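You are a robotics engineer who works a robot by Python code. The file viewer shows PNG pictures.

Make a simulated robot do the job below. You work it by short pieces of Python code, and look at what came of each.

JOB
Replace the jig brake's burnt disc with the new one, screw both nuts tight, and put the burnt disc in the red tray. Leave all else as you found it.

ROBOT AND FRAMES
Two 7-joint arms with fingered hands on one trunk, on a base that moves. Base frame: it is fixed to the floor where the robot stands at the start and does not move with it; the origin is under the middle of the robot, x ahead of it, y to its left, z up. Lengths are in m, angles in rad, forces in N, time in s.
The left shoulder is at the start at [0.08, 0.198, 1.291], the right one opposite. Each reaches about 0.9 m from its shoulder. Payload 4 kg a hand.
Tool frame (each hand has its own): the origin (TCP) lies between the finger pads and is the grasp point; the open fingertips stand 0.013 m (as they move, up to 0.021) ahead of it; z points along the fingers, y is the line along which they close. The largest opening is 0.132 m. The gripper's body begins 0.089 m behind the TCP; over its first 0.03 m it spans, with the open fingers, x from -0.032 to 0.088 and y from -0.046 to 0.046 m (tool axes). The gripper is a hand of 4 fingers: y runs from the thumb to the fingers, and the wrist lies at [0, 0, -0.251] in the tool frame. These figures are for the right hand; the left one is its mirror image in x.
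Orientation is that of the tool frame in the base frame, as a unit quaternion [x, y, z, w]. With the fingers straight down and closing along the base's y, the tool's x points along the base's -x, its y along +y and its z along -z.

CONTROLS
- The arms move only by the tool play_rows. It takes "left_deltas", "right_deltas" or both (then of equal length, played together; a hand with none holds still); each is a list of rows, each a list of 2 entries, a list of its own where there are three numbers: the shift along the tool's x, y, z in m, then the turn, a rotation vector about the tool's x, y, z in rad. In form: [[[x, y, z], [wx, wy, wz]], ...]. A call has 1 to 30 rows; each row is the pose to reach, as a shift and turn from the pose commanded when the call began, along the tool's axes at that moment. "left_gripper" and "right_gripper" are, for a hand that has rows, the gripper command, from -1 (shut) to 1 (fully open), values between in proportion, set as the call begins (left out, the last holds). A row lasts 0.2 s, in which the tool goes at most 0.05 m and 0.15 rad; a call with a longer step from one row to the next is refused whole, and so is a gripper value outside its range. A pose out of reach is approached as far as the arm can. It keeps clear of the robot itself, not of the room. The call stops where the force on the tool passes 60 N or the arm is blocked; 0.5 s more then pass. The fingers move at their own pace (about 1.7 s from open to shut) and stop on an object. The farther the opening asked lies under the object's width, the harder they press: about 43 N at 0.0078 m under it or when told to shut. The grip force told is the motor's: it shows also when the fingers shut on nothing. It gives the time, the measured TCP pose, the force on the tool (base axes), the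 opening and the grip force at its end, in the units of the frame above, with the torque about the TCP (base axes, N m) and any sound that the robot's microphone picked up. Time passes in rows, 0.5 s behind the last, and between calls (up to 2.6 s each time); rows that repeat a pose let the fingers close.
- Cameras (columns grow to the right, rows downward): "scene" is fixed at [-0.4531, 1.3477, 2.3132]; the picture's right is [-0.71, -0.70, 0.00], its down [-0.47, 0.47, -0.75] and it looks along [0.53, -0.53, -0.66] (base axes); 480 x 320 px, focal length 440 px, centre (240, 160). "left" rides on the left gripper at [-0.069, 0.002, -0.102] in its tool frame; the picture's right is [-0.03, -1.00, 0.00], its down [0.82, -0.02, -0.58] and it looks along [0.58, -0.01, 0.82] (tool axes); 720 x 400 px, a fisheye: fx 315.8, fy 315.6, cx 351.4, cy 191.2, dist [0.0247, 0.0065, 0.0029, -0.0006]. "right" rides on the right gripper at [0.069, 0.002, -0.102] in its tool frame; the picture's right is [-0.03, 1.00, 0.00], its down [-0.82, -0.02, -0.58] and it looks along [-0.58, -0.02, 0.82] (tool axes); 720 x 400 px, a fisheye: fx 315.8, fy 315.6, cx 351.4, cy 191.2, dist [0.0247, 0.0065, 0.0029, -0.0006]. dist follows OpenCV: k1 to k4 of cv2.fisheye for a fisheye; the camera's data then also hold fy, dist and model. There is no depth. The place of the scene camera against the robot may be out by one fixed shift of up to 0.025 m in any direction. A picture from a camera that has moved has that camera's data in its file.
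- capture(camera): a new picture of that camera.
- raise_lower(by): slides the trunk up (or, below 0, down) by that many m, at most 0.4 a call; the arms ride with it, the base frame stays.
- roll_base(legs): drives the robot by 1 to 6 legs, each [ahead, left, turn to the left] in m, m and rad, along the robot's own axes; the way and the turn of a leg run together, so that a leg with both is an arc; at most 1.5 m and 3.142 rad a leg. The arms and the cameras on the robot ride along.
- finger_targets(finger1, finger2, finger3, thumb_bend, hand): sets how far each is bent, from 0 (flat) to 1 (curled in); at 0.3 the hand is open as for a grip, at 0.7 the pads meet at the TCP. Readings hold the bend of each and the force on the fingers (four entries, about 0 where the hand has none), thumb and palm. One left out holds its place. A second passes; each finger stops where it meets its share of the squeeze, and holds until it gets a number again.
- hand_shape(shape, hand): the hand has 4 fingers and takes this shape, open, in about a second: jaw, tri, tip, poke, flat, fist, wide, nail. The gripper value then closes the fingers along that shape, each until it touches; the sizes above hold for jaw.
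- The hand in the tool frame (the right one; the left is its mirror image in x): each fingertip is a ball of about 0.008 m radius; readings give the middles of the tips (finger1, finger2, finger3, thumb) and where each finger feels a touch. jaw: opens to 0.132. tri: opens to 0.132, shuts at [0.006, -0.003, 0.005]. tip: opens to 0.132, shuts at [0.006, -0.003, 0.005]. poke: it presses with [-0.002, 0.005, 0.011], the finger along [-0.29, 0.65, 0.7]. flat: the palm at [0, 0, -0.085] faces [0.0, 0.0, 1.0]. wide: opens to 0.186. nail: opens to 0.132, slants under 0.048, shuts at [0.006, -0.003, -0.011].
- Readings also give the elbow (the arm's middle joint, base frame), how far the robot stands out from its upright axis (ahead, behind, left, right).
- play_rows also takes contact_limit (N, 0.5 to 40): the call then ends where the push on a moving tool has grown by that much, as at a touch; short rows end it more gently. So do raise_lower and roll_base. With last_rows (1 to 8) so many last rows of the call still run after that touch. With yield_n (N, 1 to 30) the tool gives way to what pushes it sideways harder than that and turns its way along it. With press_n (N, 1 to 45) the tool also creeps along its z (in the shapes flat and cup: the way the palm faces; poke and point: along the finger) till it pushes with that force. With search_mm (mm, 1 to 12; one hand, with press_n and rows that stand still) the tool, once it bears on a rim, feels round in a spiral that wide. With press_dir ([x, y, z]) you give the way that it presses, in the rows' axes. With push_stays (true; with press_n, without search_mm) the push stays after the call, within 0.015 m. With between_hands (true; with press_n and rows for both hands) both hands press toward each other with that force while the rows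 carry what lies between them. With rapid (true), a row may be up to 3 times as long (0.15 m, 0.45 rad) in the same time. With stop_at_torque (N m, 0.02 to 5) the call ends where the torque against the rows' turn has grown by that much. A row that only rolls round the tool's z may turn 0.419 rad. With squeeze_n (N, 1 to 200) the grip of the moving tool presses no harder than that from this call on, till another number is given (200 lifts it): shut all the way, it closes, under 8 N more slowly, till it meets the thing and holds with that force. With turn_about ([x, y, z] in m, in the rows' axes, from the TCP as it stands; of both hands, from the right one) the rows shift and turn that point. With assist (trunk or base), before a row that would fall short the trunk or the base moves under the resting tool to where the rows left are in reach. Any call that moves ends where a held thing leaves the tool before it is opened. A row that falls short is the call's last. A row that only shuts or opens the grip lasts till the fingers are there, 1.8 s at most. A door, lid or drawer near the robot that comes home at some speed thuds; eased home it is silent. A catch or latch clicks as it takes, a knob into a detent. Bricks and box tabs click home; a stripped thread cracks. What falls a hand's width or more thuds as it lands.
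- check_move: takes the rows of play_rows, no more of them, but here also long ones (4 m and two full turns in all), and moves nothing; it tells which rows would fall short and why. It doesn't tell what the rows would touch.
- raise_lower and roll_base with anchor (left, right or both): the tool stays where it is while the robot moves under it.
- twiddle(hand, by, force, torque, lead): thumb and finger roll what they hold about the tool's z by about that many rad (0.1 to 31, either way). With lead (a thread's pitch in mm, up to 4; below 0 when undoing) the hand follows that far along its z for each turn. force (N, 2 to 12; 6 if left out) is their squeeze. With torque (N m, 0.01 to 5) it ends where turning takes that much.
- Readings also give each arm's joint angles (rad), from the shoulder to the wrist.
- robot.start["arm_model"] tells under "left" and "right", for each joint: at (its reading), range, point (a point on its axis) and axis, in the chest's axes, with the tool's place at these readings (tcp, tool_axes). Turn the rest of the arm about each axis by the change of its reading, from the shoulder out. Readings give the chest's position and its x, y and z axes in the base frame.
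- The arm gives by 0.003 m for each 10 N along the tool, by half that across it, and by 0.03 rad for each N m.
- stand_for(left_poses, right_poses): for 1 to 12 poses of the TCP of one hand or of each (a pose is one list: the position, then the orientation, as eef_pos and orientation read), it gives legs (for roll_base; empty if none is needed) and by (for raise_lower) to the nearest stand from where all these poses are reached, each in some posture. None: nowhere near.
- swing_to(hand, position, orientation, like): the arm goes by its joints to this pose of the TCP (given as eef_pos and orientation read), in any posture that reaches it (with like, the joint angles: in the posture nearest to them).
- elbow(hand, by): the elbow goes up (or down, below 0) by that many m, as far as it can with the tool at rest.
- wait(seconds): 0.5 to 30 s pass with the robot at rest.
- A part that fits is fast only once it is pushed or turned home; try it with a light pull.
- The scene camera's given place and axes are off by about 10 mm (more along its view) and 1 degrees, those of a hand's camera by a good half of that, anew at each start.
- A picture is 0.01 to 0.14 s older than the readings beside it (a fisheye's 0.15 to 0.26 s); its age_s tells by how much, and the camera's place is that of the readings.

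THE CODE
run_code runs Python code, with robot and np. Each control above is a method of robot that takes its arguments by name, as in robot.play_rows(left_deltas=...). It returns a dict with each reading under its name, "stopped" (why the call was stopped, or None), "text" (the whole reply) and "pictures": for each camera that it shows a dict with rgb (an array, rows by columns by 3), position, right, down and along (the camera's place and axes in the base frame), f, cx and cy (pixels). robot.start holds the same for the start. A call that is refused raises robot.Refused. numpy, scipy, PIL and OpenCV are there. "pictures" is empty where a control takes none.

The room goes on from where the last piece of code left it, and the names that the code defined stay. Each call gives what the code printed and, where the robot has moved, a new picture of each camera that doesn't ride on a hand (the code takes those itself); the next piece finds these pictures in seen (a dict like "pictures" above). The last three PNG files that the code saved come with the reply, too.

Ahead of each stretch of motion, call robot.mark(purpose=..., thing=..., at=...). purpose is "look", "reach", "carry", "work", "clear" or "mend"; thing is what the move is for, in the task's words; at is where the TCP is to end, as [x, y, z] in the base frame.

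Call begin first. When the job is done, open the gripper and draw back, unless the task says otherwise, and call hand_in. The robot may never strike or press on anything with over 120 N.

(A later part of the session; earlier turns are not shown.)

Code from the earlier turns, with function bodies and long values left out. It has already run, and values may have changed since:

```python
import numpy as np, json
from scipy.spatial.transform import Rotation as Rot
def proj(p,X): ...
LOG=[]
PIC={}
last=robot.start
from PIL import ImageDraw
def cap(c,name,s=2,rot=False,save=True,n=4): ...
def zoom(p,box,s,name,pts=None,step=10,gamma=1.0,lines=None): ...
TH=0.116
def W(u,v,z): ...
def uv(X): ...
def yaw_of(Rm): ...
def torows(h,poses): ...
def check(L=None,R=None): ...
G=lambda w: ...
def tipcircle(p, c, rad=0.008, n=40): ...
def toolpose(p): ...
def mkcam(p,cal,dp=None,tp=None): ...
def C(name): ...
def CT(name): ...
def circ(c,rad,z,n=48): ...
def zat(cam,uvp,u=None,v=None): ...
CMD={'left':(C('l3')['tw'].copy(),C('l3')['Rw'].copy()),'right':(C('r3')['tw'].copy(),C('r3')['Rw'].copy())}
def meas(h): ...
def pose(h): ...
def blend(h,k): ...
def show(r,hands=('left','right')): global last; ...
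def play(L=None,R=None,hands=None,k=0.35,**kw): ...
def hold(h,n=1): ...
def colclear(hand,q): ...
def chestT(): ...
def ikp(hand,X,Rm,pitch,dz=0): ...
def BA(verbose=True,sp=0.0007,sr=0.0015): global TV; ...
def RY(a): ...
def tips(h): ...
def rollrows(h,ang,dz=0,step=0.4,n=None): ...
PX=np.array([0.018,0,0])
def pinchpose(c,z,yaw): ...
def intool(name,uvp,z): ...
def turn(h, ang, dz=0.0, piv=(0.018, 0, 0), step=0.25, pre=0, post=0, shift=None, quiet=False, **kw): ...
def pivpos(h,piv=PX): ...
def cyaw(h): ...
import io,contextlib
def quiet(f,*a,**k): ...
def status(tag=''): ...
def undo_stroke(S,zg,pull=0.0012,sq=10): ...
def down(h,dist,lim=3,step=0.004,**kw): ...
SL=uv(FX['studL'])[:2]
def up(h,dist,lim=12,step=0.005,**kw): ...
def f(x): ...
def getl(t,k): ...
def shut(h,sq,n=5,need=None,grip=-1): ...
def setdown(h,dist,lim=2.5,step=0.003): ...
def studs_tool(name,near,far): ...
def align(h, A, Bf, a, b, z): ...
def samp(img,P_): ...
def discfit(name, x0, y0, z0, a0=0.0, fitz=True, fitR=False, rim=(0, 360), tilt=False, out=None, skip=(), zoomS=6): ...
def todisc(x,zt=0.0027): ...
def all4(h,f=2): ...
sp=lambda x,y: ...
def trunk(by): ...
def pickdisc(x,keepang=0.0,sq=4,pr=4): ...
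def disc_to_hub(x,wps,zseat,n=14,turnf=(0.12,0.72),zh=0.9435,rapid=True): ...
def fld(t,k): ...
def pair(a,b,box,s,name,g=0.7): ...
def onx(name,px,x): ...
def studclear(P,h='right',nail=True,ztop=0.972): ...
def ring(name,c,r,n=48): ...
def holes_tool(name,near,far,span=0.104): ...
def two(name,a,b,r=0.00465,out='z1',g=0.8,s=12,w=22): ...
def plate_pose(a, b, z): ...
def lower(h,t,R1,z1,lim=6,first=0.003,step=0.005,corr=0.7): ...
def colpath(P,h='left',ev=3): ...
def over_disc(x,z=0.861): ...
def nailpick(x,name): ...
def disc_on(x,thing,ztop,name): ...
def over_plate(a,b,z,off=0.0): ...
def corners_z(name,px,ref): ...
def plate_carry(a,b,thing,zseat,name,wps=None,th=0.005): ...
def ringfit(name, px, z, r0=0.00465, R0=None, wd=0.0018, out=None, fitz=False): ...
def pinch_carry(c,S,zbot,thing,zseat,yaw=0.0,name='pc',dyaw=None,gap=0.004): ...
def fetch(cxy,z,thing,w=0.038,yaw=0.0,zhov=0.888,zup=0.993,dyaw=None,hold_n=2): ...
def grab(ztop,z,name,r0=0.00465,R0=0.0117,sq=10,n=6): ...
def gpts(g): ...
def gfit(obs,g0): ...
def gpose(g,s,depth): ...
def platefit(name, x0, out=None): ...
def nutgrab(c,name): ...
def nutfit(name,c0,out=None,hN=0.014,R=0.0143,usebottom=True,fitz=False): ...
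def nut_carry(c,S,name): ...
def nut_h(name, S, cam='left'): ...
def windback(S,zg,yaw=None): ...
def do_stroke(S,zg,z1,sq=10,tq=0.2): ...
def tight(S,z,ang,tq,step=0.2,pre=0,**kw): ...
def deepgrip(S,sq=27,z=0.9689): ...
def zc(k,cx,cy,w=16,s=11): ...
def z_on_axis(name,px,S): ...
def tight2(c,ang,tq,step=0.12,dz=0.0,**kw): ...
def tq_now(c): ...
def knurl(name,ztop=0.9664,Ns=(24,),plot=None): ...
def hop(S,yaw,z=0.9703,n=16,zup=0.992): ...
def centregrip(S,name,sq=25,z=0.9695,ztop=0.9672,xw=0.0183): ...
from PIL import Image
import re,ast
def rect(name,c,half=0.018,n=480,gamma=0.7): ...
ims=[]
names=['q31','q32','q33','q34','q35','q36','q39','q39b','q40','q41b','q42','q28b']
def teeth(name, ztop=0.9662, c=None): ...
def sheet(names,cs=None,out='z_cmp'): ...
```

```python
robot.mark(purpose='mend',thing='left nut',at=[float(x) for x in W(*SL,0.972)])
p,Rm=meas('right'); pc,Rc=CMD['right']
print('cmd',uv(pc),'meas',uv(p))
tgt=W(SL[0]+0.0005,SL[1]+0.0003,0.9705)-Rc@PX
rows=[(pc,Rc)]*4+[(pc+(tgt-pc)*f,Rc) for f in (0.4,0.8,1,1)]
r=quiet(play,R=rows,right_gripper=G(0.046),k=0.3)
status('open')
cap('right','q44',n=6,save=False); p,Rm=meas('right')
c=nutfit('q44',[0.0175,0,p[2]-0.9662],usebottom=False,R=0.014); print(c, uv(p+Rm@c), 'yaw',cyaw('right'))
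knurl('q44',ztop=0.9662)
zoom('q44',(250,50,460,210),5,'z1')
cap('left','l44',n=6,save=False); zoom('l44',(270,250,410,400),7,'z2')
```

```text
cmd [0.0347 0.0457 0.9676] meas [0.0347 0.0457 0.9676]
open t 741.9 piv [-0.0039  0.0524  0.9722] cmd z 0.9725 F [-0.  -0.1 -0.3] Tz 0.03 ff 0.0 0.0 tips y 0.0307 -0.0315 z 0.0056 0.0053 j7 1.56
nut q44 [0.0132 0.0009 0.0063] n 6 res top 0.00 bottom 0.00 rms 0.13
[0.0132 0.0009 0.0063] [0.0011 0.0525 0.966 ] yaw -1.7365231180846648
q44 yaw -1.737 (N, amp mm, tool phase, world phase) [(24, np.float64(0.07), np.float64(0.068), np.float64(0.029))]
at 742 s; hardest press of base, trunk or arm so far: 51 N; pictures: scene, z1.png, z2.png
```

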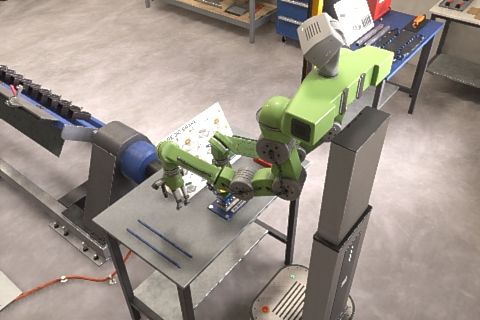

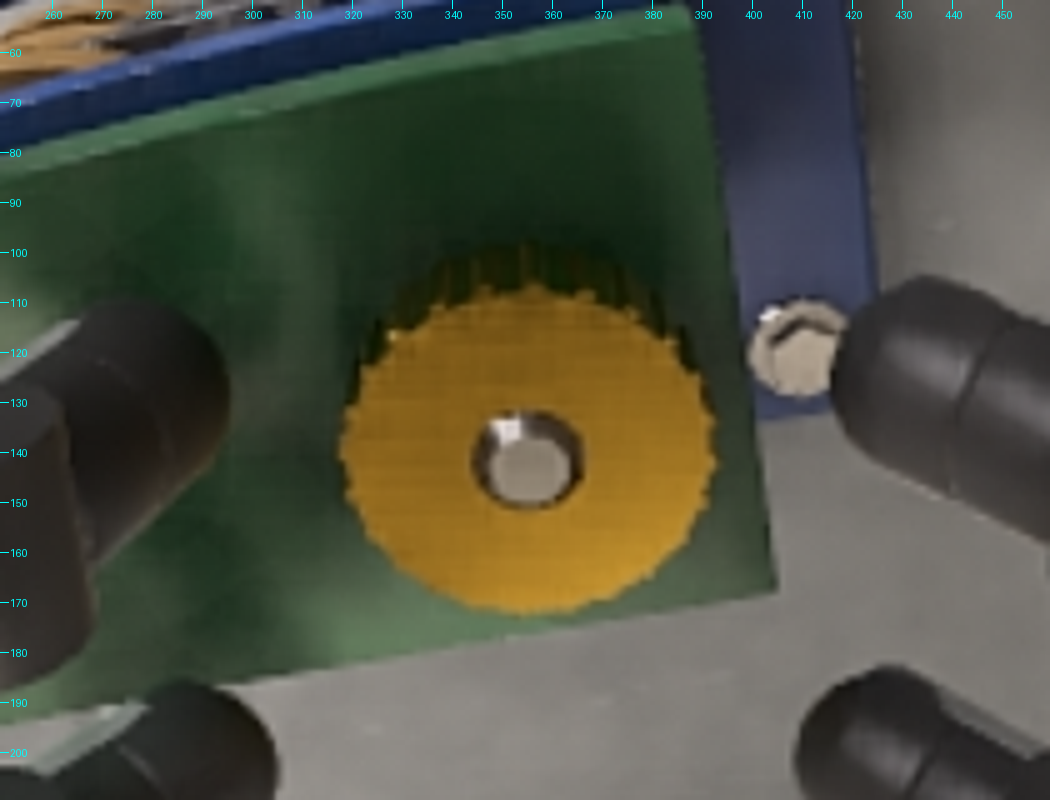

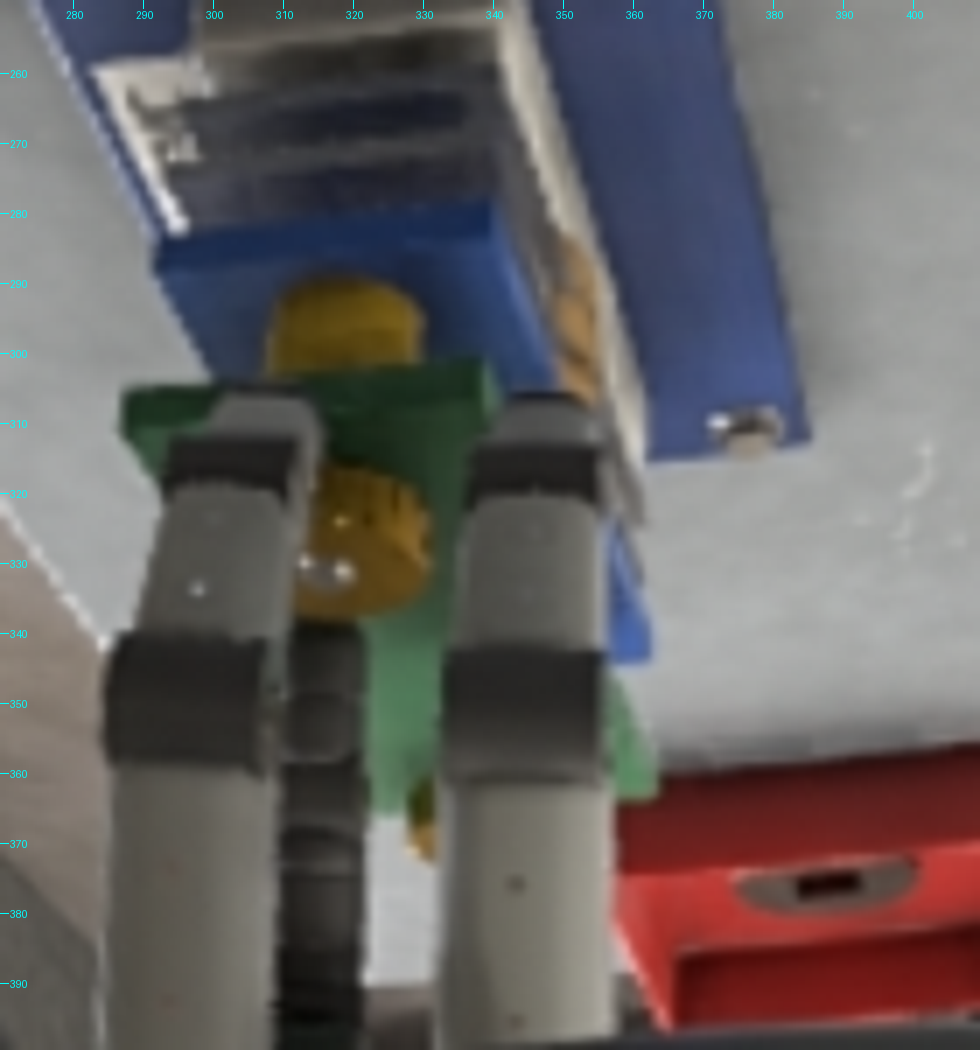

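```python
def nutfit2(name,ztop=0.9662,guess=None):
    # centre from the brass mask's far rim, with several starts
    p,Rm=toolpose(PIC[name]); best=None
    for x0 in ([guess] if guess is not None else [0.0115,0.0135,0.0155,0.0175,0.0195]):
        s=io.StringIO()
        try:
            with contextlib.redirect_stdout(s), np.errstate(all='ignore'): c=nutfit(name,[x0,0,p[2]-ztop],usebottom=False,R=0.014)
        except Exception: continue
        n=int(re.search(r' n (\d+)',s.getvalue()).group(1)); rms=float(s.getvalue().split('rms')[1])
        if n>10 and (best is None or (n,-rms)>best[0]): best=((n,-rms),c)
    return best
import warnings; warnings.filterwarnings('ignore')
b=nutfit2('q44'); print(b)
cam=CT('q44'); p,Rm=toolpose(PIC['q44'])
print(intool('q44',(355.3,140.0),p[2]-0.9662), 'cmd',uv(CMD['right'][0]),'meas',uv(meas('right')[0]))
```

```text
((42, -0.14), array([ 0.0109, -0.0001,  0.0063]))
[ 0.0119 -0.0002  0.0063] cmd [0.0139 0.0495 0.9725] meas [0.0139 0.0495 0.9725]
at 742 s; hardest press of base, trunk or arm so far: 51 N; pictures: none, as the robot has not moved
```

```python
robot.mark(purpose='reach',thing='left nut',at=[float(x) for x in W(*SL,0.968)-CMD['right'][1]@PX])
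p,Rm=meas('right'); pc,Rc=CMD['right']
e=Rm@np.r_[0.0111-0.0180,-0.0002,0]; e[2]=0.9682-p[2]
r=quiet(play,R=[(pc+e*f,Rc) for f in (0.4,0.8,1)],k=0.3)
status('pre'); cap('right','q45',n=6,save=False); b=nutfit2('q45'); print(b); knurl('q45',ztop=0.9662)
c=b[1]
if abs(c[0]-0.018)<0.002 and abs(c[1])<0.002:
    p,Rm=meas('right'); pc,Rc=CMD['right']
    e=Rm@np.r_[c[0]-0.018,c[1],0]*0.8; e[2]=0
    r=quiet(play,R=[(pc+e,Rc)]*8,right_gripper=-1,squeeze_n=15,k=0.3)
    if min(last['right_finger forces'][i] for i in (0,4))<10:
        r=robot.wait(seconds=0.5); quiet(lambda:(show(r,['right']),r)[1])
    status('grip'); print(last['right_touch'])
    cap('right','q46',n=6,save=False); b=nutfit2('q46'); print(b); knurl('q46',ztop=0.9662)
    sheet(['q44','q45','q46'],[nutfit2(k)[1] for k in ('q44','q45','q46')])
```

```text
pre t 742.8 piv [0.0032 0.0513 0.9685] cmd z 0.9684 F [0.7 0.9 1.4] Tz 0.02 ff 0.0 0.0 tips y 0.0307 -0.0315 z 0.0056 0.0053 j7 1.567
((42, -0.15), array([ 0.0169, -0.0003,  0.0027]))
q45 yaw -1.736 (N, amp mm, tool phase, world phase) [(24, np.float64(0.085), np.float64(0.052), np.float64(0.044))]
grip t 745.8 piv [0.0042 0.0497 0.967 ] cmd z 0.9681 F [-0.3 -0.3  3.7] Tz 0.00 ff 12.1 12.0 tips y 0.0153 -0.0152 z 0.004 0.0038 j7 1.567
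[[0.0183, 0.0123, 0.004], None, None, [0.0191, -0.0129, 0.0037]]
((42, -0.2), array([0.0173, 0.0007, 0.0011]))
q46 yaw -1.735 (N, amp mm, tool phase, world phase) [(24, np.float64(0.064), np.float64(-0.078), np.float64(0.175))]
at 746 s; hardest press of base, trunk or arm so far: 51 N; pictures: scene, z_cmp.png
```

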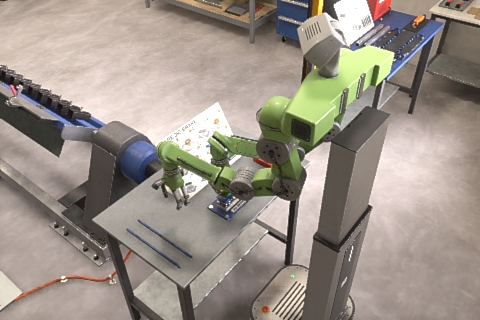

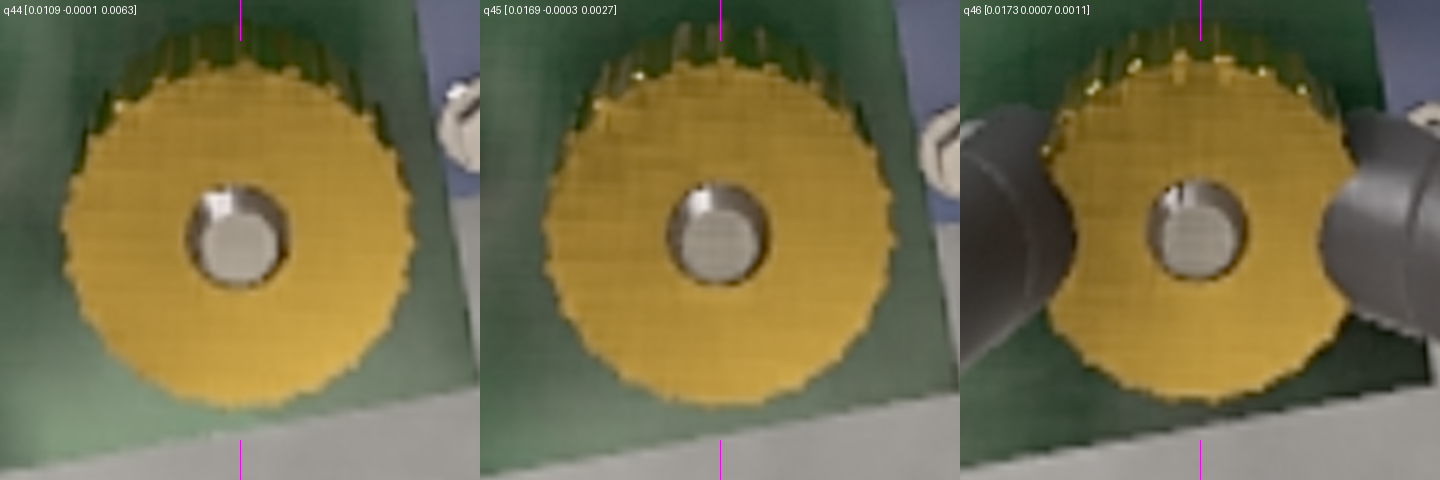

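```python
robot.mark(purpose='work',thing='left nut',at=[float(x) for x in meas('right')[0]])
cs=[nutfit2('q46')[1]]
for nm in ('q47','q48'):
    r=tight2(np.r_[cs[-1][:2],0],-0.13,0.40,step=0.065,contact_limit=10,post=2)
    cap('right',nm,n=6,save=False); b=nutfit2(nm); print(b,last['right_touch'])
    if b is None or r['stopped']: break
    cs.append(b[1]); knurl(nm,ztop=0.9662)
    if abs(b[1][0]-0.0178)>0.002: break
sheet(['q46','q47','q48'][:len(cs)],cs)
```

```text
None [] yaw -1.87 torque about nut 0.05
 tight t 746.8 piv [0.0048 0.0503 0.9676] cmd z 0.9681 F [-0.9  0.5 -0.2] Tz 0.05 ff 13.0 13.2 tips y 0.0153 -0.0152 z 0.004 0.0038 j7 1.677
((42, -0.18), array([0.0181, 0.0002, 0.0016])) [[0.0176, 0.0141, 0.0042], None, None, [0.0191, -0.013, 0.0041]]
q47 yaw -1.859 (N, amp mm, tool phase, world phase) [(24, np.float64(0.082), np.float64(0.083), np.float64(0.153))]
None [] yaw -2.00 torque about nut 0.17
 tight t 747.8 piv [0.0043 0.0498 0.9687] cmd z 0.9680 F [ 0.3  0.1 -0.5] Tz 0.16 ff 14.4 13.6 tips y 0.0153 -0.0153 z 0.004 0.0045 j7 1.798
((42, -0.19), array([ 0.0176, -0.0003,  0.0028])) [[0.018, 0.0134, 0.0039], None, None, [0.0188, -0.0138, 0.0042]]
q48 yaw -1.992 (N, amp mm, tool phase, world phase) [(24, np.float64(0.092), np.float64(-0.041), np.float64(0.143))]
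at 748 s; hardest press of base, trunk or arm so far: 51 N; pictures: scene, z_cmp.png
```

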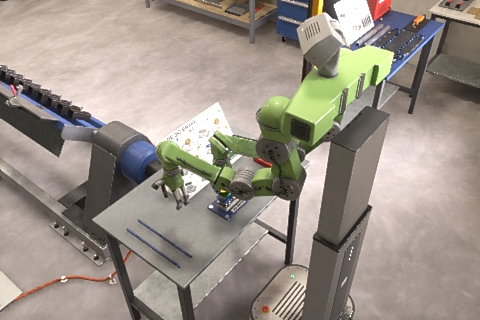

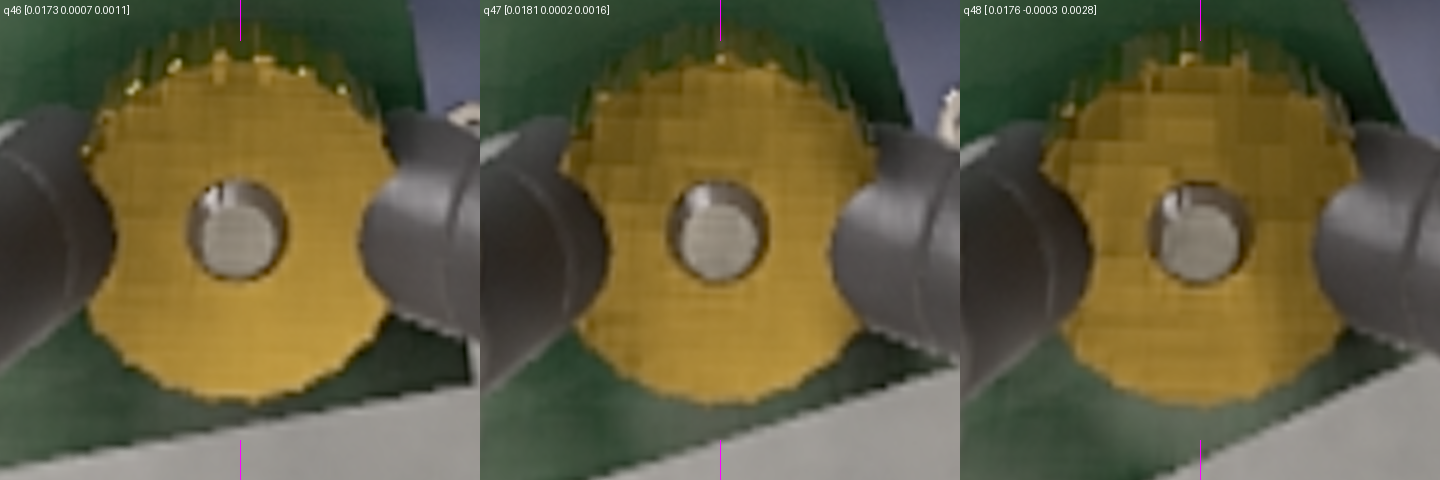

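```python
def parse(t):
    d={}
    for l in t.split('\n'):
        if ':' in l:
            k,v=l.split(':',1); d[k]=v.strip()
    return d
for t in LOG:
    d=parse(t)
    try:
        p=np.array(ast.literal_eval(d['right_eef_pos'])); q=np.array(ast.literal_eval(d['right_orientation'])); Rm=Rot.from_quat(q).as_matrix()
        F=np.array(ast.literal_eval(d['right_force'])); T=np.array(ast.literal_eval(d['right_ft_torque'])); tp=np.array(ast.literal_eval(d['right_fingertips'])); ff=ast.literal_eval(d['right_finger forces'])
    except Exception as e: continue
    if d['right_shape'] not in('tip','nail') or float(d['time'])>626: continue
    X=uv(p+Rm@PX)
    if X[2]<0.96 or X[2]>1.0 or abs(X[0])>0.02: continue
    yaw=(yaw_of(Rm)-TH-np.pi/2+np.pi)%(2*np.pi)-np.pi
    ex=[l[:90] for l in t.split('\n') if not l.startswith(('left_','right_','time','trunk travel','robot x','stands out','chest ','left joints','right joints','hardest','stops so'))]
    print(d['time'],d['right_shape'],X,'yaw %.2f'%yaw,'F',F,'Tz %.2f'%(T-np.cross(Rm@PX,F))[2],'half %.4f'%((tp[0,1]-tp[3,1])/2),'ff',ff[0],ff[4],ex)
```

```text
16.7 tip [ 0.003  -0.0712  0.969 ] yaw 0.00 F [ 0.5 -0.7  2.4] Tz -0.01 half 0.0226 ff 2.4 0.1 ['the left upper arm leant on something, up to 53 N', 'stopped in row 19 (right hand): the arm was blocked (hand on something outside); the comma']
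18.7 tip [ 0.0024 -0.0707  0.9708] yaw 0.00 F [-0.4 -0.4  0.1] Tz -0.01 half 0.0226 ff 0.1 0.1 ['the left upper arm leant on something, up to 5 N']
29.0 tip [ 0.008  -0.07    0.9717] yaw 0.34 F [-1.3  0.2 -0.1] Tz 0.07 half 0.0025 ff 0.0 0.0 ['fingers rolled: -0.349', 'strokes: 1', 'stopped: the grip shut on nothing']
29.7 tip [ 0.0087 -0.071   0.9725] yaw 0.33 F [-0.3  0.3  0.6] Tz -0.02 half 0.0122 ff 0.0 0.0 []
30.9 tip [ 0.0083 -0.0708  0.9718] yaw 0.33 F [0.1 1.3 0.2] Tz -0.06 half 0.0060 ff 0.1 0.0 []
32.2 tip [ 0.0158 -0.066   0.9722] yaw 0.83 F [ 0.6 -0.3  0.8] Tz -0.03 half 0.0087 ff 0.3 1.1 []
34.6 tip [ 0.0025 -0.0535  0.9719] yaw 0.82 F [ 0.2 -0.2  0. ] Tz 0.03 half 0.0288 ff 0.1 0.0 []
36.5 tip [ 0.0024 -0.0536  0.9718] yaw 0.82 F [ 0.3  1.1 -0.3] Tz 0.00 half 0.0200 ff 3.0 3.7 []
40.4 tip [ 0.0104 -0.0521  0.9784] yaw 2.37 F [13.6  1.   8. ] Tz 0.08 half 0.0053 ff 20.2 0.0 []
41.7 tip [ 0.0033 -0.0526  0.9781] yaw 2.37 F [ 0.2 -1.   0. ] Tz -0.03 half 0.0297 ff 0.0 0.0 []
45.3 tip [ 0.0034 -0.0544  0.9743] yaw -2.85 F [-0.9  0.4  0. ] Tz -0.03 half 0.0297 ff 0.1 0.1 []
47.2 tip [ 0.0028 -0.0566  0.9696] yaw -2.85 F [-0.5 -0.1  0.1] Tz 0.01 half 0.0195 ff 2.8 3.2 []
48.9 tip [ 0.002  -0.0554  0.9705] yaw -2.37 F [-0.6  0.4  0.3] Tz -0.31 half 0.0171 ff 24.8 25.4 []
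51.3 tip [ 0.0038 -0.055   0.9701] yaw -1.15 F [-1.3 -0.6  0.4] Tz -0.08 half 0.0170 ff 22.8 22.4 []
55.0 tip [ 0.0033 -0.0532  0.972 ] yaw 2.45 F [-2.6 -1.1  1.2] Tz -0.03 half 0.0181 ff 9.9 11.6 []
60.0 tip [ 0.0028 -0.0542  0.9708] yaw -3.05 F [-0.3 -1.  -0.5] Tz -0.01 half 0.0302 ff 0.0 0.1 []
65.8 tip [ 0.0025 -0.0539  0.9727] yaw 2.45 F [-1.3  0.2 -2.7] Tz -0.02 half 0.0182 ff 8.1 8.8 []
70.9 tip [ 0.0014 -0.0543  0.972 ] yaw -3.05 F [0.7 0.9 0.1] Tz 0.02 half 0.0300 ff 0.1 0.1 []
77.0 tip [ 0.0026 -0.0542  0.9739] yaw 2.45 F [-0.8  3.8  1.1] Tz -0.04 half 0.0183 ff 8.1 10.2 []
81.9 tip [ 0.0018 -0.0533  0.9734] yaw -3.05 F [0.2 0.2 0.2] Tz 0.00 half 0.0304 ff 0.0 0.0 []
88.0 tip [ 0.0033 -0.0535  0.9754] yaw 2.45 F [-0.4  1.  -2.8] Tz 0.00 half 0.0183 ff 8.3 9.1 []
93.1 tip [ 0.0025 -0.0556  0.9743] yaw -3.05 F [ 0.  -0.5  0.4] Tz 0.02 half 0.0299 ff 0.1 0.0 []
99.1 tip [ 0.0029 -0.0541  0.9766] yaw 2.45 F [-1.   0.3 -0.9] Tz 0.01 half 0.0181 ff 8.5 8.9 []
116.7 tip [0.0038 0.0506 0.9855] yaw -3.06 F [-0.1 -0.2  0.1] Tz 0.03 half 0.0300 ff 0.0 0.1 []
117.8 tip [0.0021 0.0518 0.9714] yaw -3.06 F [ 0.1  1.2 -0.1] Tz 0.01 half 0.0300 ff 0.1 0.0 []
120.9 tip [0.001  0.0531 0.9685] yaw -3.06 F [0.1 2.9 0.1] Tz 0.02 half 0.0178 ff 21.0 20.9 []
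122.5 tip [0.0035 0.0516 0.9716] yaw -2.90 F [1.4 0.2 0.4] Tz -0.04 half 0.0178 ff 13.9 12.6 []
123.9 tip [0.0027 0.0494 0.9715] yaw -2.57 F [ 1.3 -0.5  0.6] Tz -0.28 half 0.0178 ff 23.7 22.9 []
126.5 tip [0.0011 0.0513 0.9719] yaw -1.26 F [-0.3  0.9 -0.5] Tz -0.03 half 0.0185 ff 9.9 8.5 []
129.8 tip [0.0031 0.0509 0.9723] yaw 2.45 F [ 2.7  2.3 -0.8] Tz -0.07 half 0.0181 ff 10.3 9.7 []
134.9 tip [0.0014 0.0493 0.9736] yaw -3.06 F [-0.3  0.2  0.9] Tz 0.01 half 0.0301 ff 0.0 0.0 []
140.8 tip [0.0015 0.0494 0.9737] yaw 2.44 F [0.1 0.3 0. ] Tz 0.03 half 0.0191 ff 3.7 4.8 []
146.5 tip [0.0013 0.05   0.972 ] yaw -3.05 F [ 0.   0.6 -0.6] Tz -0.01 half 0.0298 ff 0.0 0.1 []
152.3 tip [0.0018 0.0505 0.9744] yaw 2.45 F [-0.2 -0.9 -1.3] Tz -0.01 half 0.0183 ff 8.9 9.0 []
157.3 tip [0.0029 0.0503 0.9731] yaw -3.05 F [-0.8  0.2  0.1] Tz -0.01 half 0.0298 ff 0.0 0.1 []
162.9 tip [0.0018 0.0502 0.9749] yaw 2.45 F [-0.5  1.1 -4.8] Tz -0.05 half 0.0185 ff 8.4 9.0 []
168.2 tip [0.0014 0.0496 0.9744] yaw -3.06 F [-0.1  0.1  0.6] Tz -0.01 half 0.0297 ff 0.0 0.1 []
174.0 tip [0.0014 0.0499 0.978 ] yaw 2.45 F [-0.7  0.6 -0.4] Tz -0.01 half 0.0190 ff 8.3 8.7 []
196.2 tip [ 0.0022 -0.0531  0.9746] yaw 0.00 F [-0.6  0.2  0. ] Tz 0.00 half 0.0268 ff 0.0 0.0 []
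202.2 tip [ 0.0019 -0.0529  0.9971] yaw 0.00 F [-1.1 -0.7 -0.6] Tz 0.06 half 0.0171 ff 7.2 7.3 []
210.8 tip [0.0014 0.0499 0.9759] yaw 0.00 F [ 1.2 -0.8  0. ] Tz -0.01 half 0.0272 ff 0.1 0.0 []
217.2 tip [0.0024 0.0501 0.9971] yaw 0.00 F [-0.1  0.3  0.7] Tz 0.02 half 0.0175 ff 4.3 4.3 []
353.6 tip [ 0.0038 -0.0184  0.9624] yaw 0.07 F [ 0.6 -0.6  0.5] Tz -0.01 half 0.0261 ff 0.0 0.0 ['stopped in row 27 (right hand): the held thing left the tool; the commanded pose is now th']
479.8 tip [0.0024 0.0499 0.9933] yaw -0.00 F [-0.1  0.  -0.1] Tz -0.01 half 0.0156 ff 8.0 8.1 []
494.7 tip [ 0.0027 -0.0542  0.9943] yaw -0.00 F [-0.3 -0.2 -0.8] Tz 0.01 half 0.0164 ff 7.8 8.1 []
496.9 tip [ 0.004  -0.0538  0.9703] yaw 0.01 F [0.1 2.1 0.3] Tz 0.01 half 0.0163 ff 7.4 7.7 ['stopped in row 9 (right hand): the force on the tool changed by as much as was asked; the ']
531.8 tip [0.0021 0.052  0.9917] yaw 2.45 F [ 0.1 -0.8  0.6] Tz -0.00 half 0.0182 ff 8.8 8.8 []
533.9 tip [0.0033 0.0528 0.9744] yaw 2.44 F [ 0.6 -1.   1.1] Tz -0.01 half 0.0185 ff 9.3 8.6 []
538.7 tip [0.002  0.0521 0.971 ] yaw -3.05 F [ 0.9 -1.7  2.5] Tz 0.06 half 0.0185 ff 10.3 9.7 []
543.8 tip [0.0032 0.0497 0.9717] yaw 2.45 F [ 0.  -0.5 -0.7] Tz -0.02 half 0.0301 ff 0.0 0.1 []
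549.9 tip [0.0029 0.0497 0.9705] yaw -3.05 F [ 1.5 -3.   0.3] Tz 0.04 half 0.0186 ff 8.8 8.8 []
554.7 tip [0.0014 0.0508 0.9709] yaw 2.45 F [0.4 1.4 0.7] Tz -0.02 half 0.0301 ff 0.1 0.0 []
560.5 tip [0.002  0.0508 0.9708] yaw -3.05 F [-1.1  0.7  0.2] Tz 0.04 half 0.0183 ff 8.0 9.7 []
565.5 tip [0.0023 0.05   0.9723] yaw 2.46 F [0.9 0.1 0.1] Tz 0.03 half 0.0300 ff 0.0 0.0 []
571.2 tip [0.0029 0.0504 0.9691] yaw -3.06 F [-0.9 -0.4  1.1] Tz 0.04 half 0.0180 ff 16.0 17.6 []
576.1 tip [0.0038 0.0514 0.9697] yaw 2.46 F [0.5 0.2 0.4] Tz -0.00 half 0.0300 ff 0.0 0.1 []
578.6 tip [0.0034 0.0514 0.97  ] yaw 2.45 F [ 0.9 -0.3 -0.1] Tz 0.04 half 0.0189 ff 10.3 9.9 []
585.4 tip [0.0019 0.0509 0.9687] yaw -3.05 F [-2.2  1.   0.1] Tz 0.07 half 0.0177 ff 21.8 24.0 []
589.4 tip [0.0038 0.0499 0.9712] yaw -0.20 F [0.1 0.6 0.2] Tz 0.03 half 0.0296 ff 0.0 0.0 []
591.2 tip [0.0028 0.0486 0.9689] yaw -0.20 F [1.4 0.6 0.5] Tz -0.04 half 0.0212 ff 0.0 0.2 []
591.7 tip [0.0016 0.0483 0.9683] yaw -0.20 F [ 0.1 -4.  -0.6] Tz 0.00 half 0.0171 ff 20.5 20.8 []
594.3 tip [-0.0015  0.0481  0.9667] yaw -1.40 F [-9.1 -3.7 -0.4] Tz 0.06 half 0.0169 ff 23.8 24.4 []
599.1 tip [0.0016 0.0497 0.9915] yaw -1.40 F [-0.1 -0.3 -0.2] Tz -0.01 half 0.0301 ff 0.0 0.1 []
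600.9 tip [0.003  0.0494 0.9692] yaw -3.05 F [-0.1  0.   0.4] Tz 0.01 half 0.0301 ff 0.0 0.0 []
606.6 tip [0.0028 0.0499 0.9707] yaw 2.45 F [-0.8 -0.5  0. ] Tz -0.02 half 0.0183 ff 12.5 13.3 []
624.8 tip [ 0.0023 -0.0496  0.9907] yaw 2.44 F [ 0.3 -0.2 -0.8] Tz -0.04 half 0.0180 ff 8.8 8.8 []
625.9 tip [ 0.0012 -0.0534  0.988 ] yaw 2.44 F [ 0.   0.5 -0.5] Tz 0.01 half 0.0180 ff 8.8 8.8 []
at 748 s; hardest press of base, trunk or arm so far: 51 N; pictures: none, as the robot has not moved
```

```python
cs=[nutfit2('q48')[1]]; nms=['q48']
for nm in ('q49','q50'):
    r=tight2(np.r_[cs[-1][:2],0],-0.13,0.40,step=0.065,contact_limit=10,post=2)
    cap('right',nm,n=6,save=False); b=nutfit2(nm); print(b,last['right_touch'])
    if b is None or r['stopped']: break
    cs.append(b[1]); nms.append(nm); knurl(nm,ztop=0.9662)
    if abs(b[1][0]-0.0178)>0.0015: break
sheet(nms,cs)
```

```text
None [] yaw -2.13 torque about nut 0.10
 tight t 748.8 piv [0.0033 0.0503 0.9683] cmd z 0.9680 F [-1.7  1.1  1. ] Tz 0.11 ff 14.3 13.9 tips y 0.0153 -0.0146 z 0.004 0.0045 j7 1.915
((42, -0.15), array([ 0.0169, -0.0003,  0.0024])) [[0.0179, 0.013, 0.0041], None, None, [0.0183, -0.0136, 0.0039]]
q49 yaw -2.120 (N, amp mm, tool phase, world phase) [(24, np.float64(0.096), np.float64(-0.066), np.float64(0.04))]
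None [] yaw -2.26 torque about nut 0.03
 tight t 750.1 piv [0.0079 0.0469 0.9682] cmd z 0.9680 F [ 7.1 -6.6  2.9] Tz 0.03 ff 11.5 13.1 tips y 0.0117 -0.0139 z 0.003 0.0039 j7 2.035
None [[0.019, 0.0105, 0.0029], None, None, [0.0179, -0.0118, 0.0047]]
at 751 s; hardest press of base, trunk or arm so far: 51 N; pictures: scene, z_cmp.png
```

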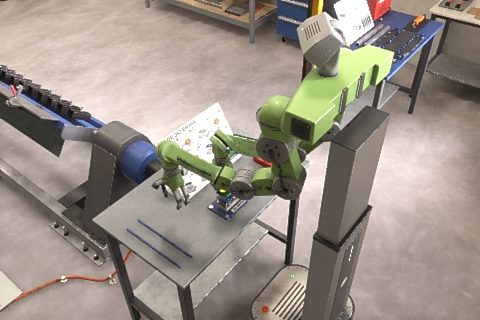

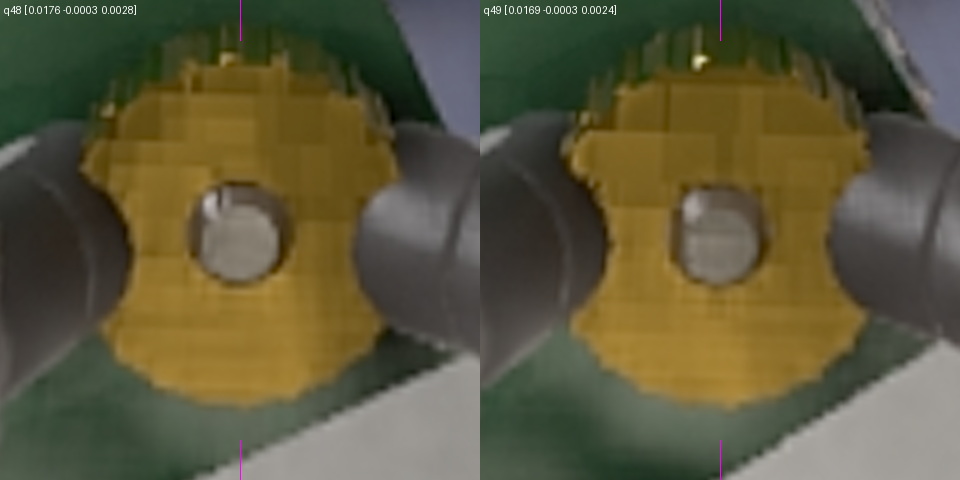

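```python
robot.mark(purpose='mend',thing='left nut',at=[float(x) for x in W(*SL,1.005)])
p0,R0=CMD['right']; a=pivpos('right'); b=W(SL[0]+0.0005,SL[1]+0.0003,1.005); ang=0.3-cyaw('right'); n=10
sm=lambda x:(lambda y:y*y*(3-2*y))(np.clip(x,0,1))
rows=[[[0,0,0],[0,0,0]]]*3
for k in range(1,n+1):
    f=k/n; X=a+(b-a)*sm(f/0.6); w=sm((f-0.05)/0.95)
    rows.append([(R0.T@(X-a)).tolist(),[0,0,float(-ang*w)]])
rows.append(rows[-1])
r=robot.play_rows(right_deltas=rows,turn_about=PX.tolist(),rapid=True,right_gripper=G(0.05))
R1=R0@Rot.from_rotvec([0,0,-ang]).as_matrix(); CMD['right']=(b-R1@PX,R1)
quiet(lambda:(show(r,['right']),r)[1]); blend('right',1.0 if r['stopped'] else 0.25); status('up'); print(r['stopped'])
r=robot.hand_shape(shape='tip',hand='right'); quiet(lambda:(show(r,['right']),r)[1]); status('shape')
cap('right','q51',n=6,save=False); zoom('q51',(220,40,500,260),4,'z1')
cap('left','l51',n=6,save=False); zoom('l51',(270,250,410,400),7,'z2')
knurl('q51',ztop=0.9662)
```

```text
up t 755.9 piv [0.0038 0.0494 1.0057] cmd z 1.0051 F [ 0.1 -0.3 -0.2] Tz -0.01 ff 0.0 0.0 tips y 0.033 -0.0327 z 0.0053 0.0054 j7 -0.391
None
shape t 756.8 piv [0.0039 0.0495 1.0058] cmd z 1.0051 F [ 0.4  0.1 -0.5] Tz -0.02 ff 0.0 0.1 tips y 0.0662 -0.067 z 0.0061 0.0062 j7 -0.389
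q51 yaw 0.300 (N, amp mm, tool phase, world phase) [(24, np.float64(0.104), np.float64(-0.086), np.float64(0.124))]
at 757 s; hardest press of base, trunk or arm so far: 51 N; pictures: scene, z1.png, z2.png
```

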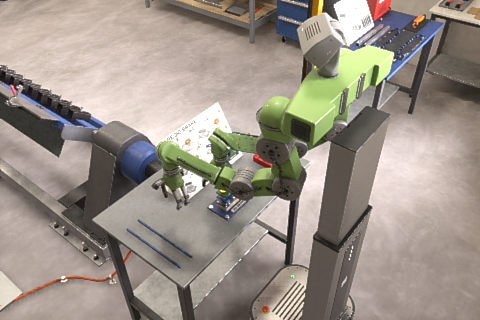

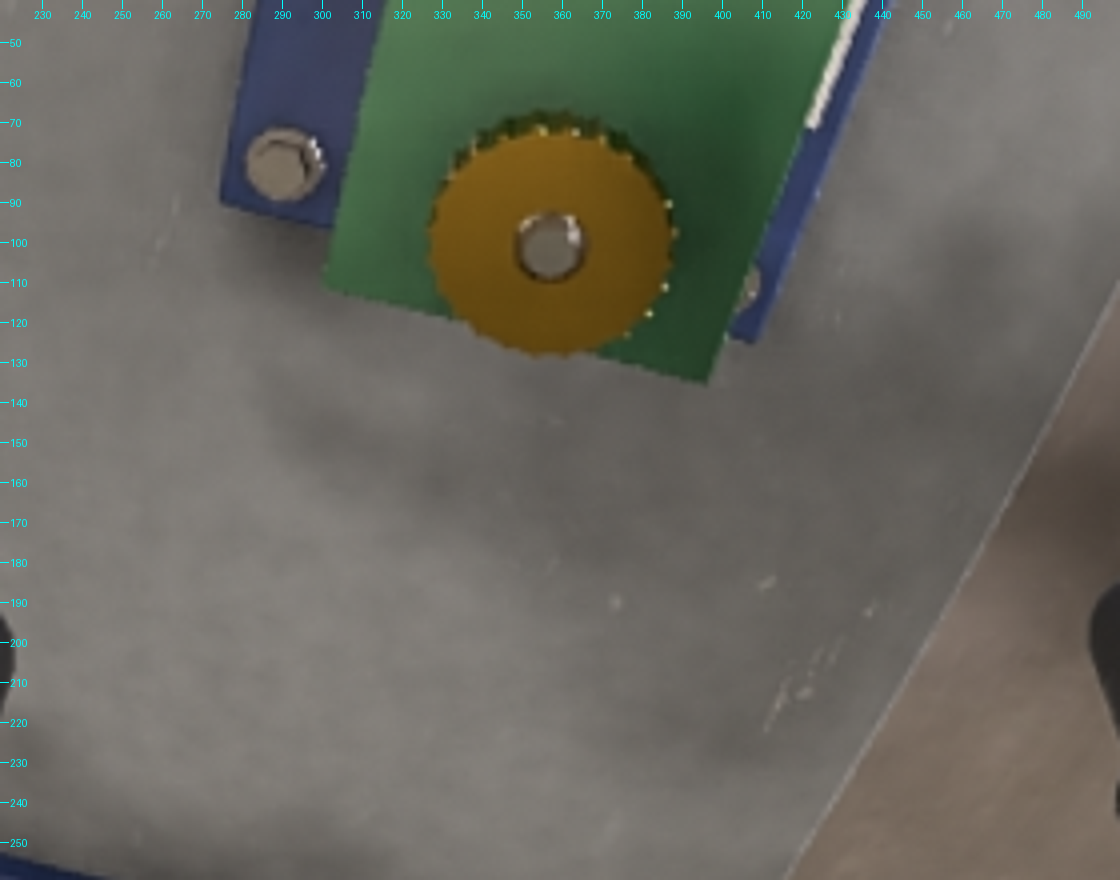

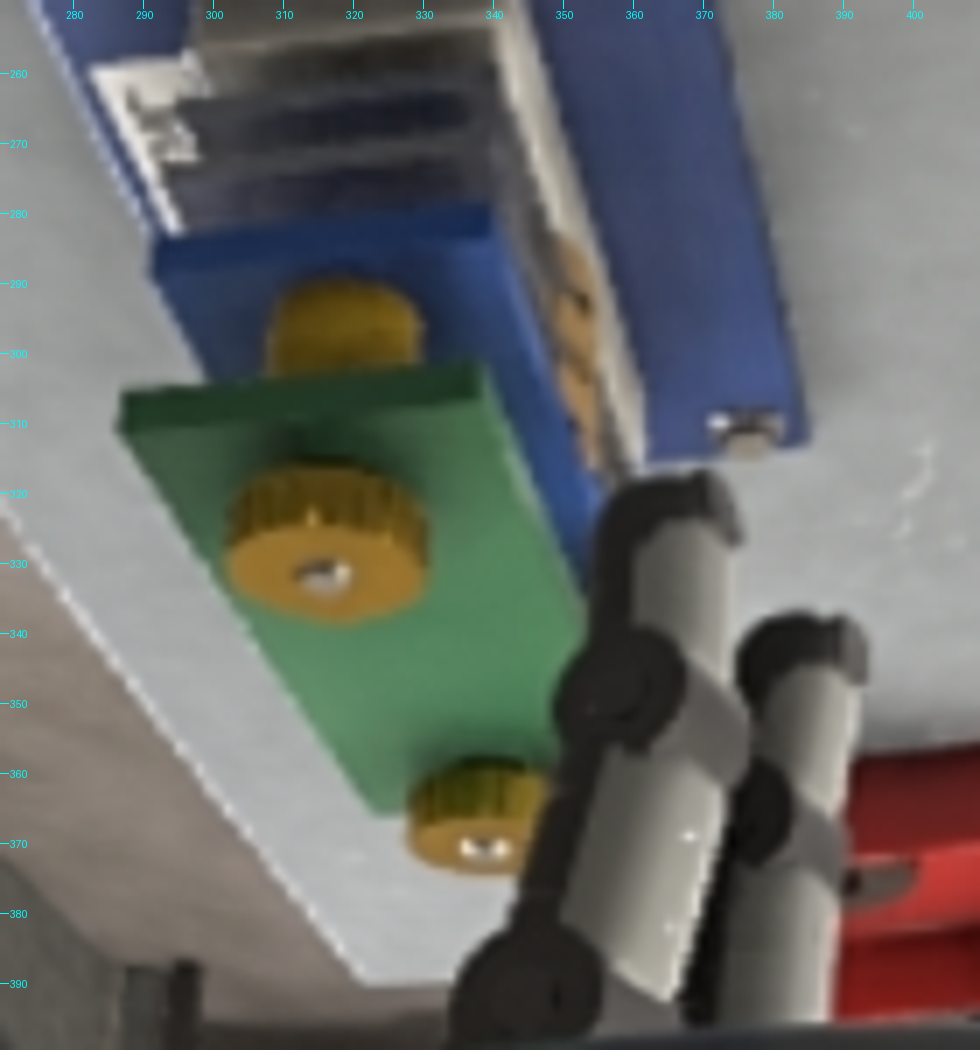

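```python
t0=PIC['l51']['tcp']
ks=[k for k,v in PIC.items() if v.get('cam')=='left' and np.linalg.norm(v['tcp']-t0)<0.004]
print(ks)
ims=[]
for k in ks[-12:]:
    a=(255*(PIC[k]['rgb']/255)**0.8).astype(np.uint8)
    im=Image.fromarray(a).crop((285,285,365,385)).resize((400,500),Image.BICUBIC); d=ImageDraw.Draw(im); d.text((4,4),k+' '+str(uv(PIC[k]['tcp'])),fill=(255,255,255))
    for y in (305,315,338): d.line([0,(y-285)*5,30,(y-285)*5],fill=(255,0,255)); d.line([260,(y-285)*5,300,(y-285)*5],fill=(255,0,255))
    ims.append(np.array(im))
while len(ims)%4: ims.append(np.zeros_like(ims[0]))
Image.fromarray(np.vstack([np.hstack(ims[i:i+4]) for i in range(0,len(ims),4)])).save('z_cmp.png')
```

```text
['l21', 'l26', 'l27', 'l44', 'l51', 'l22', 'l23', 'l24', 'l25', 'l31', 'l32', 'l33', 'l34', 'l35', 'l36', 'l37', 'l45', 'l46', 'l47', 'l48', 'l49', 'l55']
at 757 s; hardest press of base, trunk or arm so far: 51 N; pictures: z_cmp.png
```

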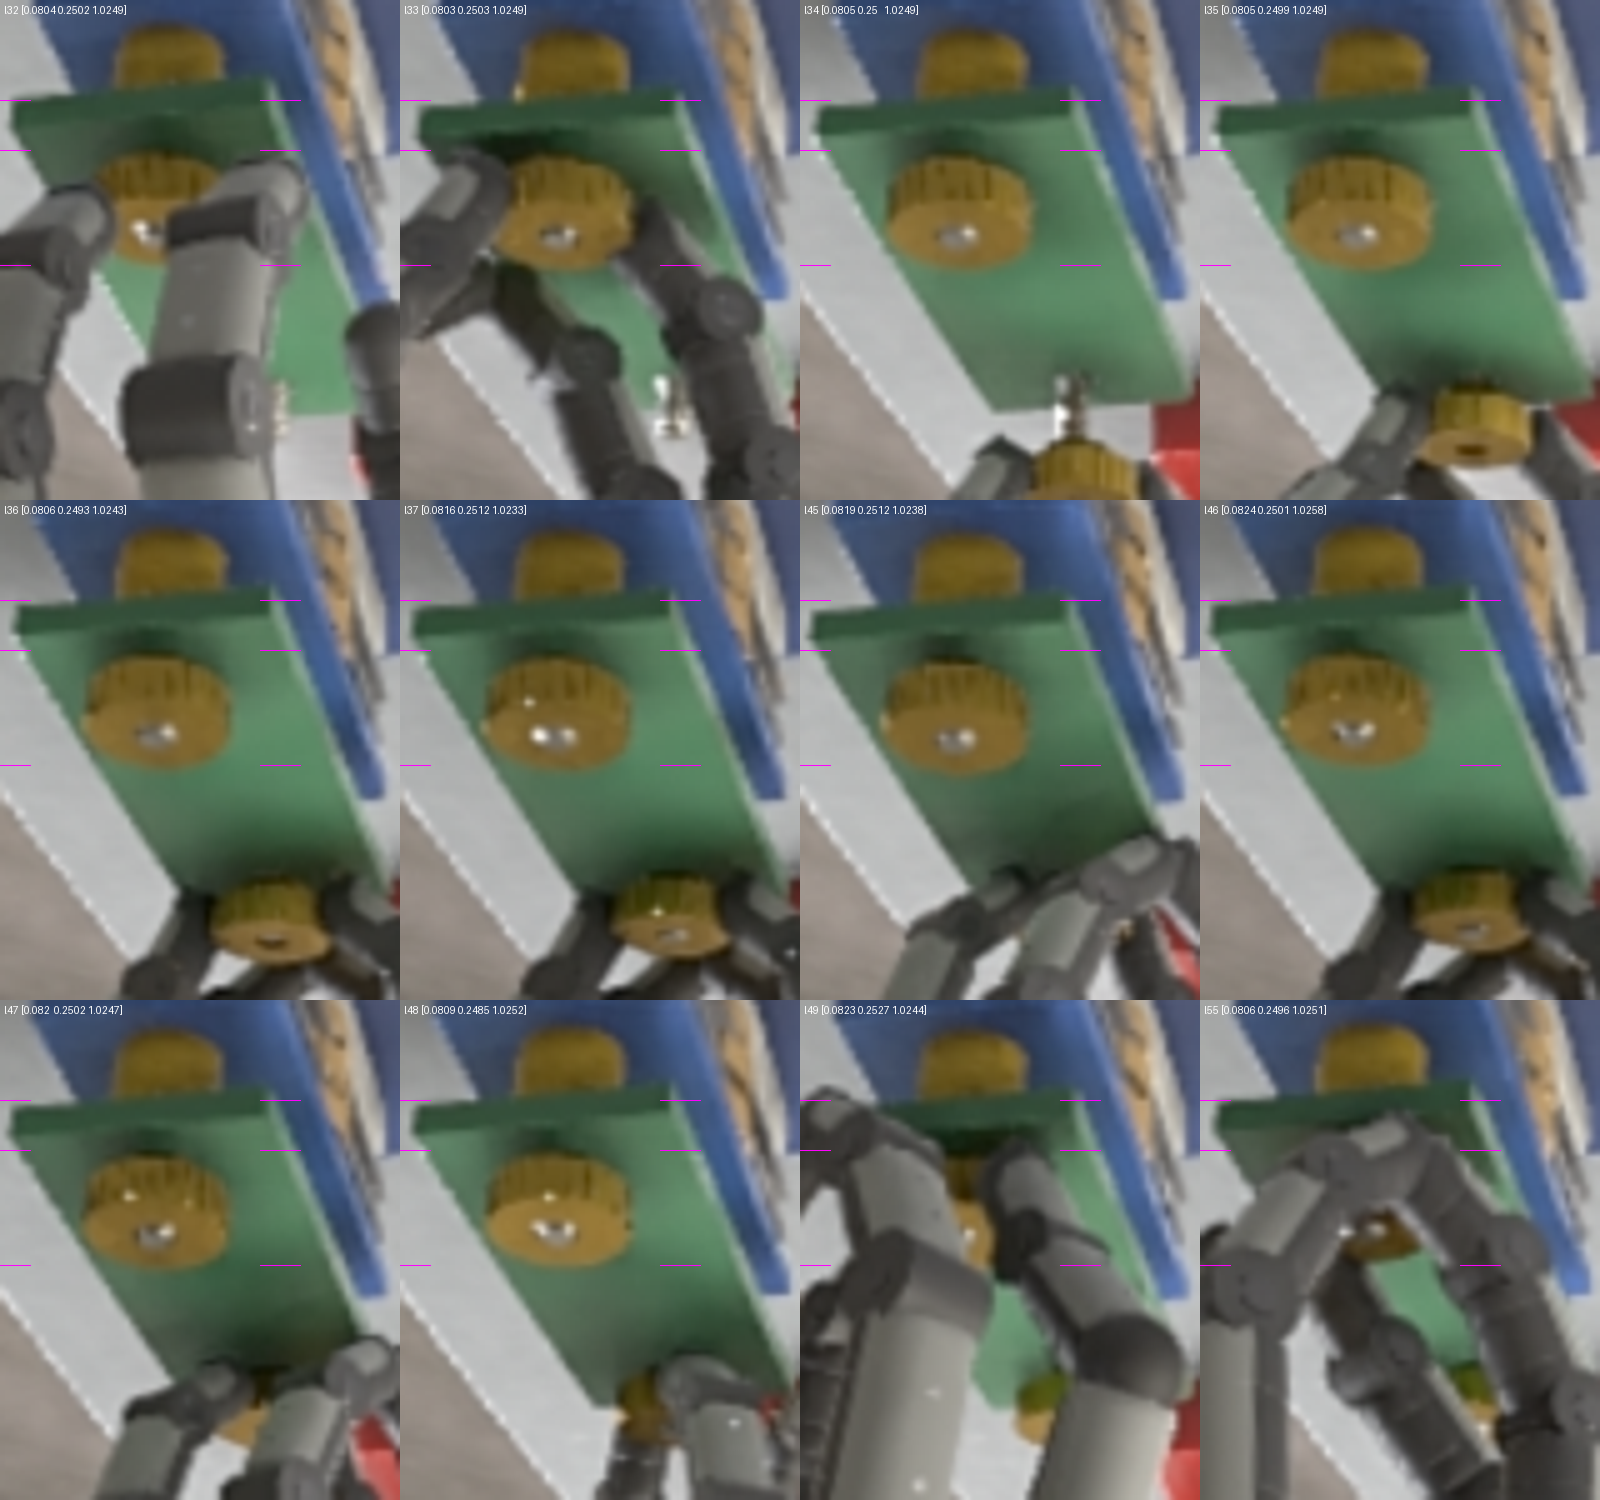

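```python
p,Rm=meas('right'); pc,Rc=CMD['right']
b=nutfit2('q51'); print(b); Xn=p+Rm@b[1]; print(uv(Xn))
tgt=W(SL[0]+0.0005,SL[1]+0.0002,0.9688)-Rc@PX
robot.mark(purpose='reach',thing='left nut',at=[float(x) for x in tgt])
rows=[(pc+(tgt-pc)*sm(k/7),Rc) for k in range(1,8)]
r=quiet(play,R=rows,right_gripper=G(0.044),k=0.3); status('down')
def grip2(S,name,sq,z=0.9686,xw=0.018):
    cap('right',name,n=6,save=False); b=nutfit2(name); c=b[1]; print('open',b); knurl(name,ztop=0.9662)
    p,Rm=meas('right'); pc,Rc=CMD['right']
    e=Rm@np.r_[c[0]-xw,c[1],0]; e[2]=z-p[2]
    assert np.linalg.norm(e)<0.005
    r=quiet(play,R=[(pc+e*0.8,Rc)]*8,right_gripper=-1,squeeze_n=sq,k=0.3)
    if min(last['right_finger forces'][i] for i in (0,4))<0.7*sq:
        r=robot.wait(seconds=0.5); quiet(lambda:(show(r,['right']),r)[1])
    status('grip'); print(last['right_touch'])
    cap('right',name+'b',n=6,save=False); b2=nutfit2(name+'b'); print('shut',b2); knurl(name+'b',ztop=0.9662)
    sheet([name,name+'b'],[c,b2[1]]); return b2[1]
c=grip2(SL,'q52',20)
```

```text
((42, -0.14), array([0.0156, 0.0012, 0.0396]))
[0.0029 0.0517 0.9662]
down t 759.0 piv [0.0031 0.051  0.9694] cmd z 0.9690 F [ 0.3 -0.1  1.2] Tz -0.05 ff 0.0 0.0 tips y 0.0256 -0.0334 z 0.0037 0.0042 j7 -0.293
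open ((42, -0.16), array([0.0162, 0.001 , 0.0032]))
q52 yaw 0.299 (N, amp mm, tool phase, world phase) [(24, np.float64(0.1), np.float64(-0.091), np.float64(0.128))]
grip t 761.7 piv [0.0023 0.051  0.9679] cmd z 0.9685 F [ 0.7 -2.   0.7] Tz 0.09 ff 17.9 18.2 tips y 0.0146 -0.014 z 0.0039 0.0042 j7 -0.291
[[0.0178, 0.0129, 0.004], None, None, [0.0178, -0.0135, 0.0039]]
shut ((42, -0.15), array([0.0166, 0.0006, 0.0017]))
q52b yaw 0.302 (N, amp mm, tool phase, world phase) [(24, np.float64(0.097), np.float64(0.014), np.float64(0.026))]
at 762 s; hardest press of base, trunk or arm so far: 51 N; pictures: scene, z_cmp.png
```

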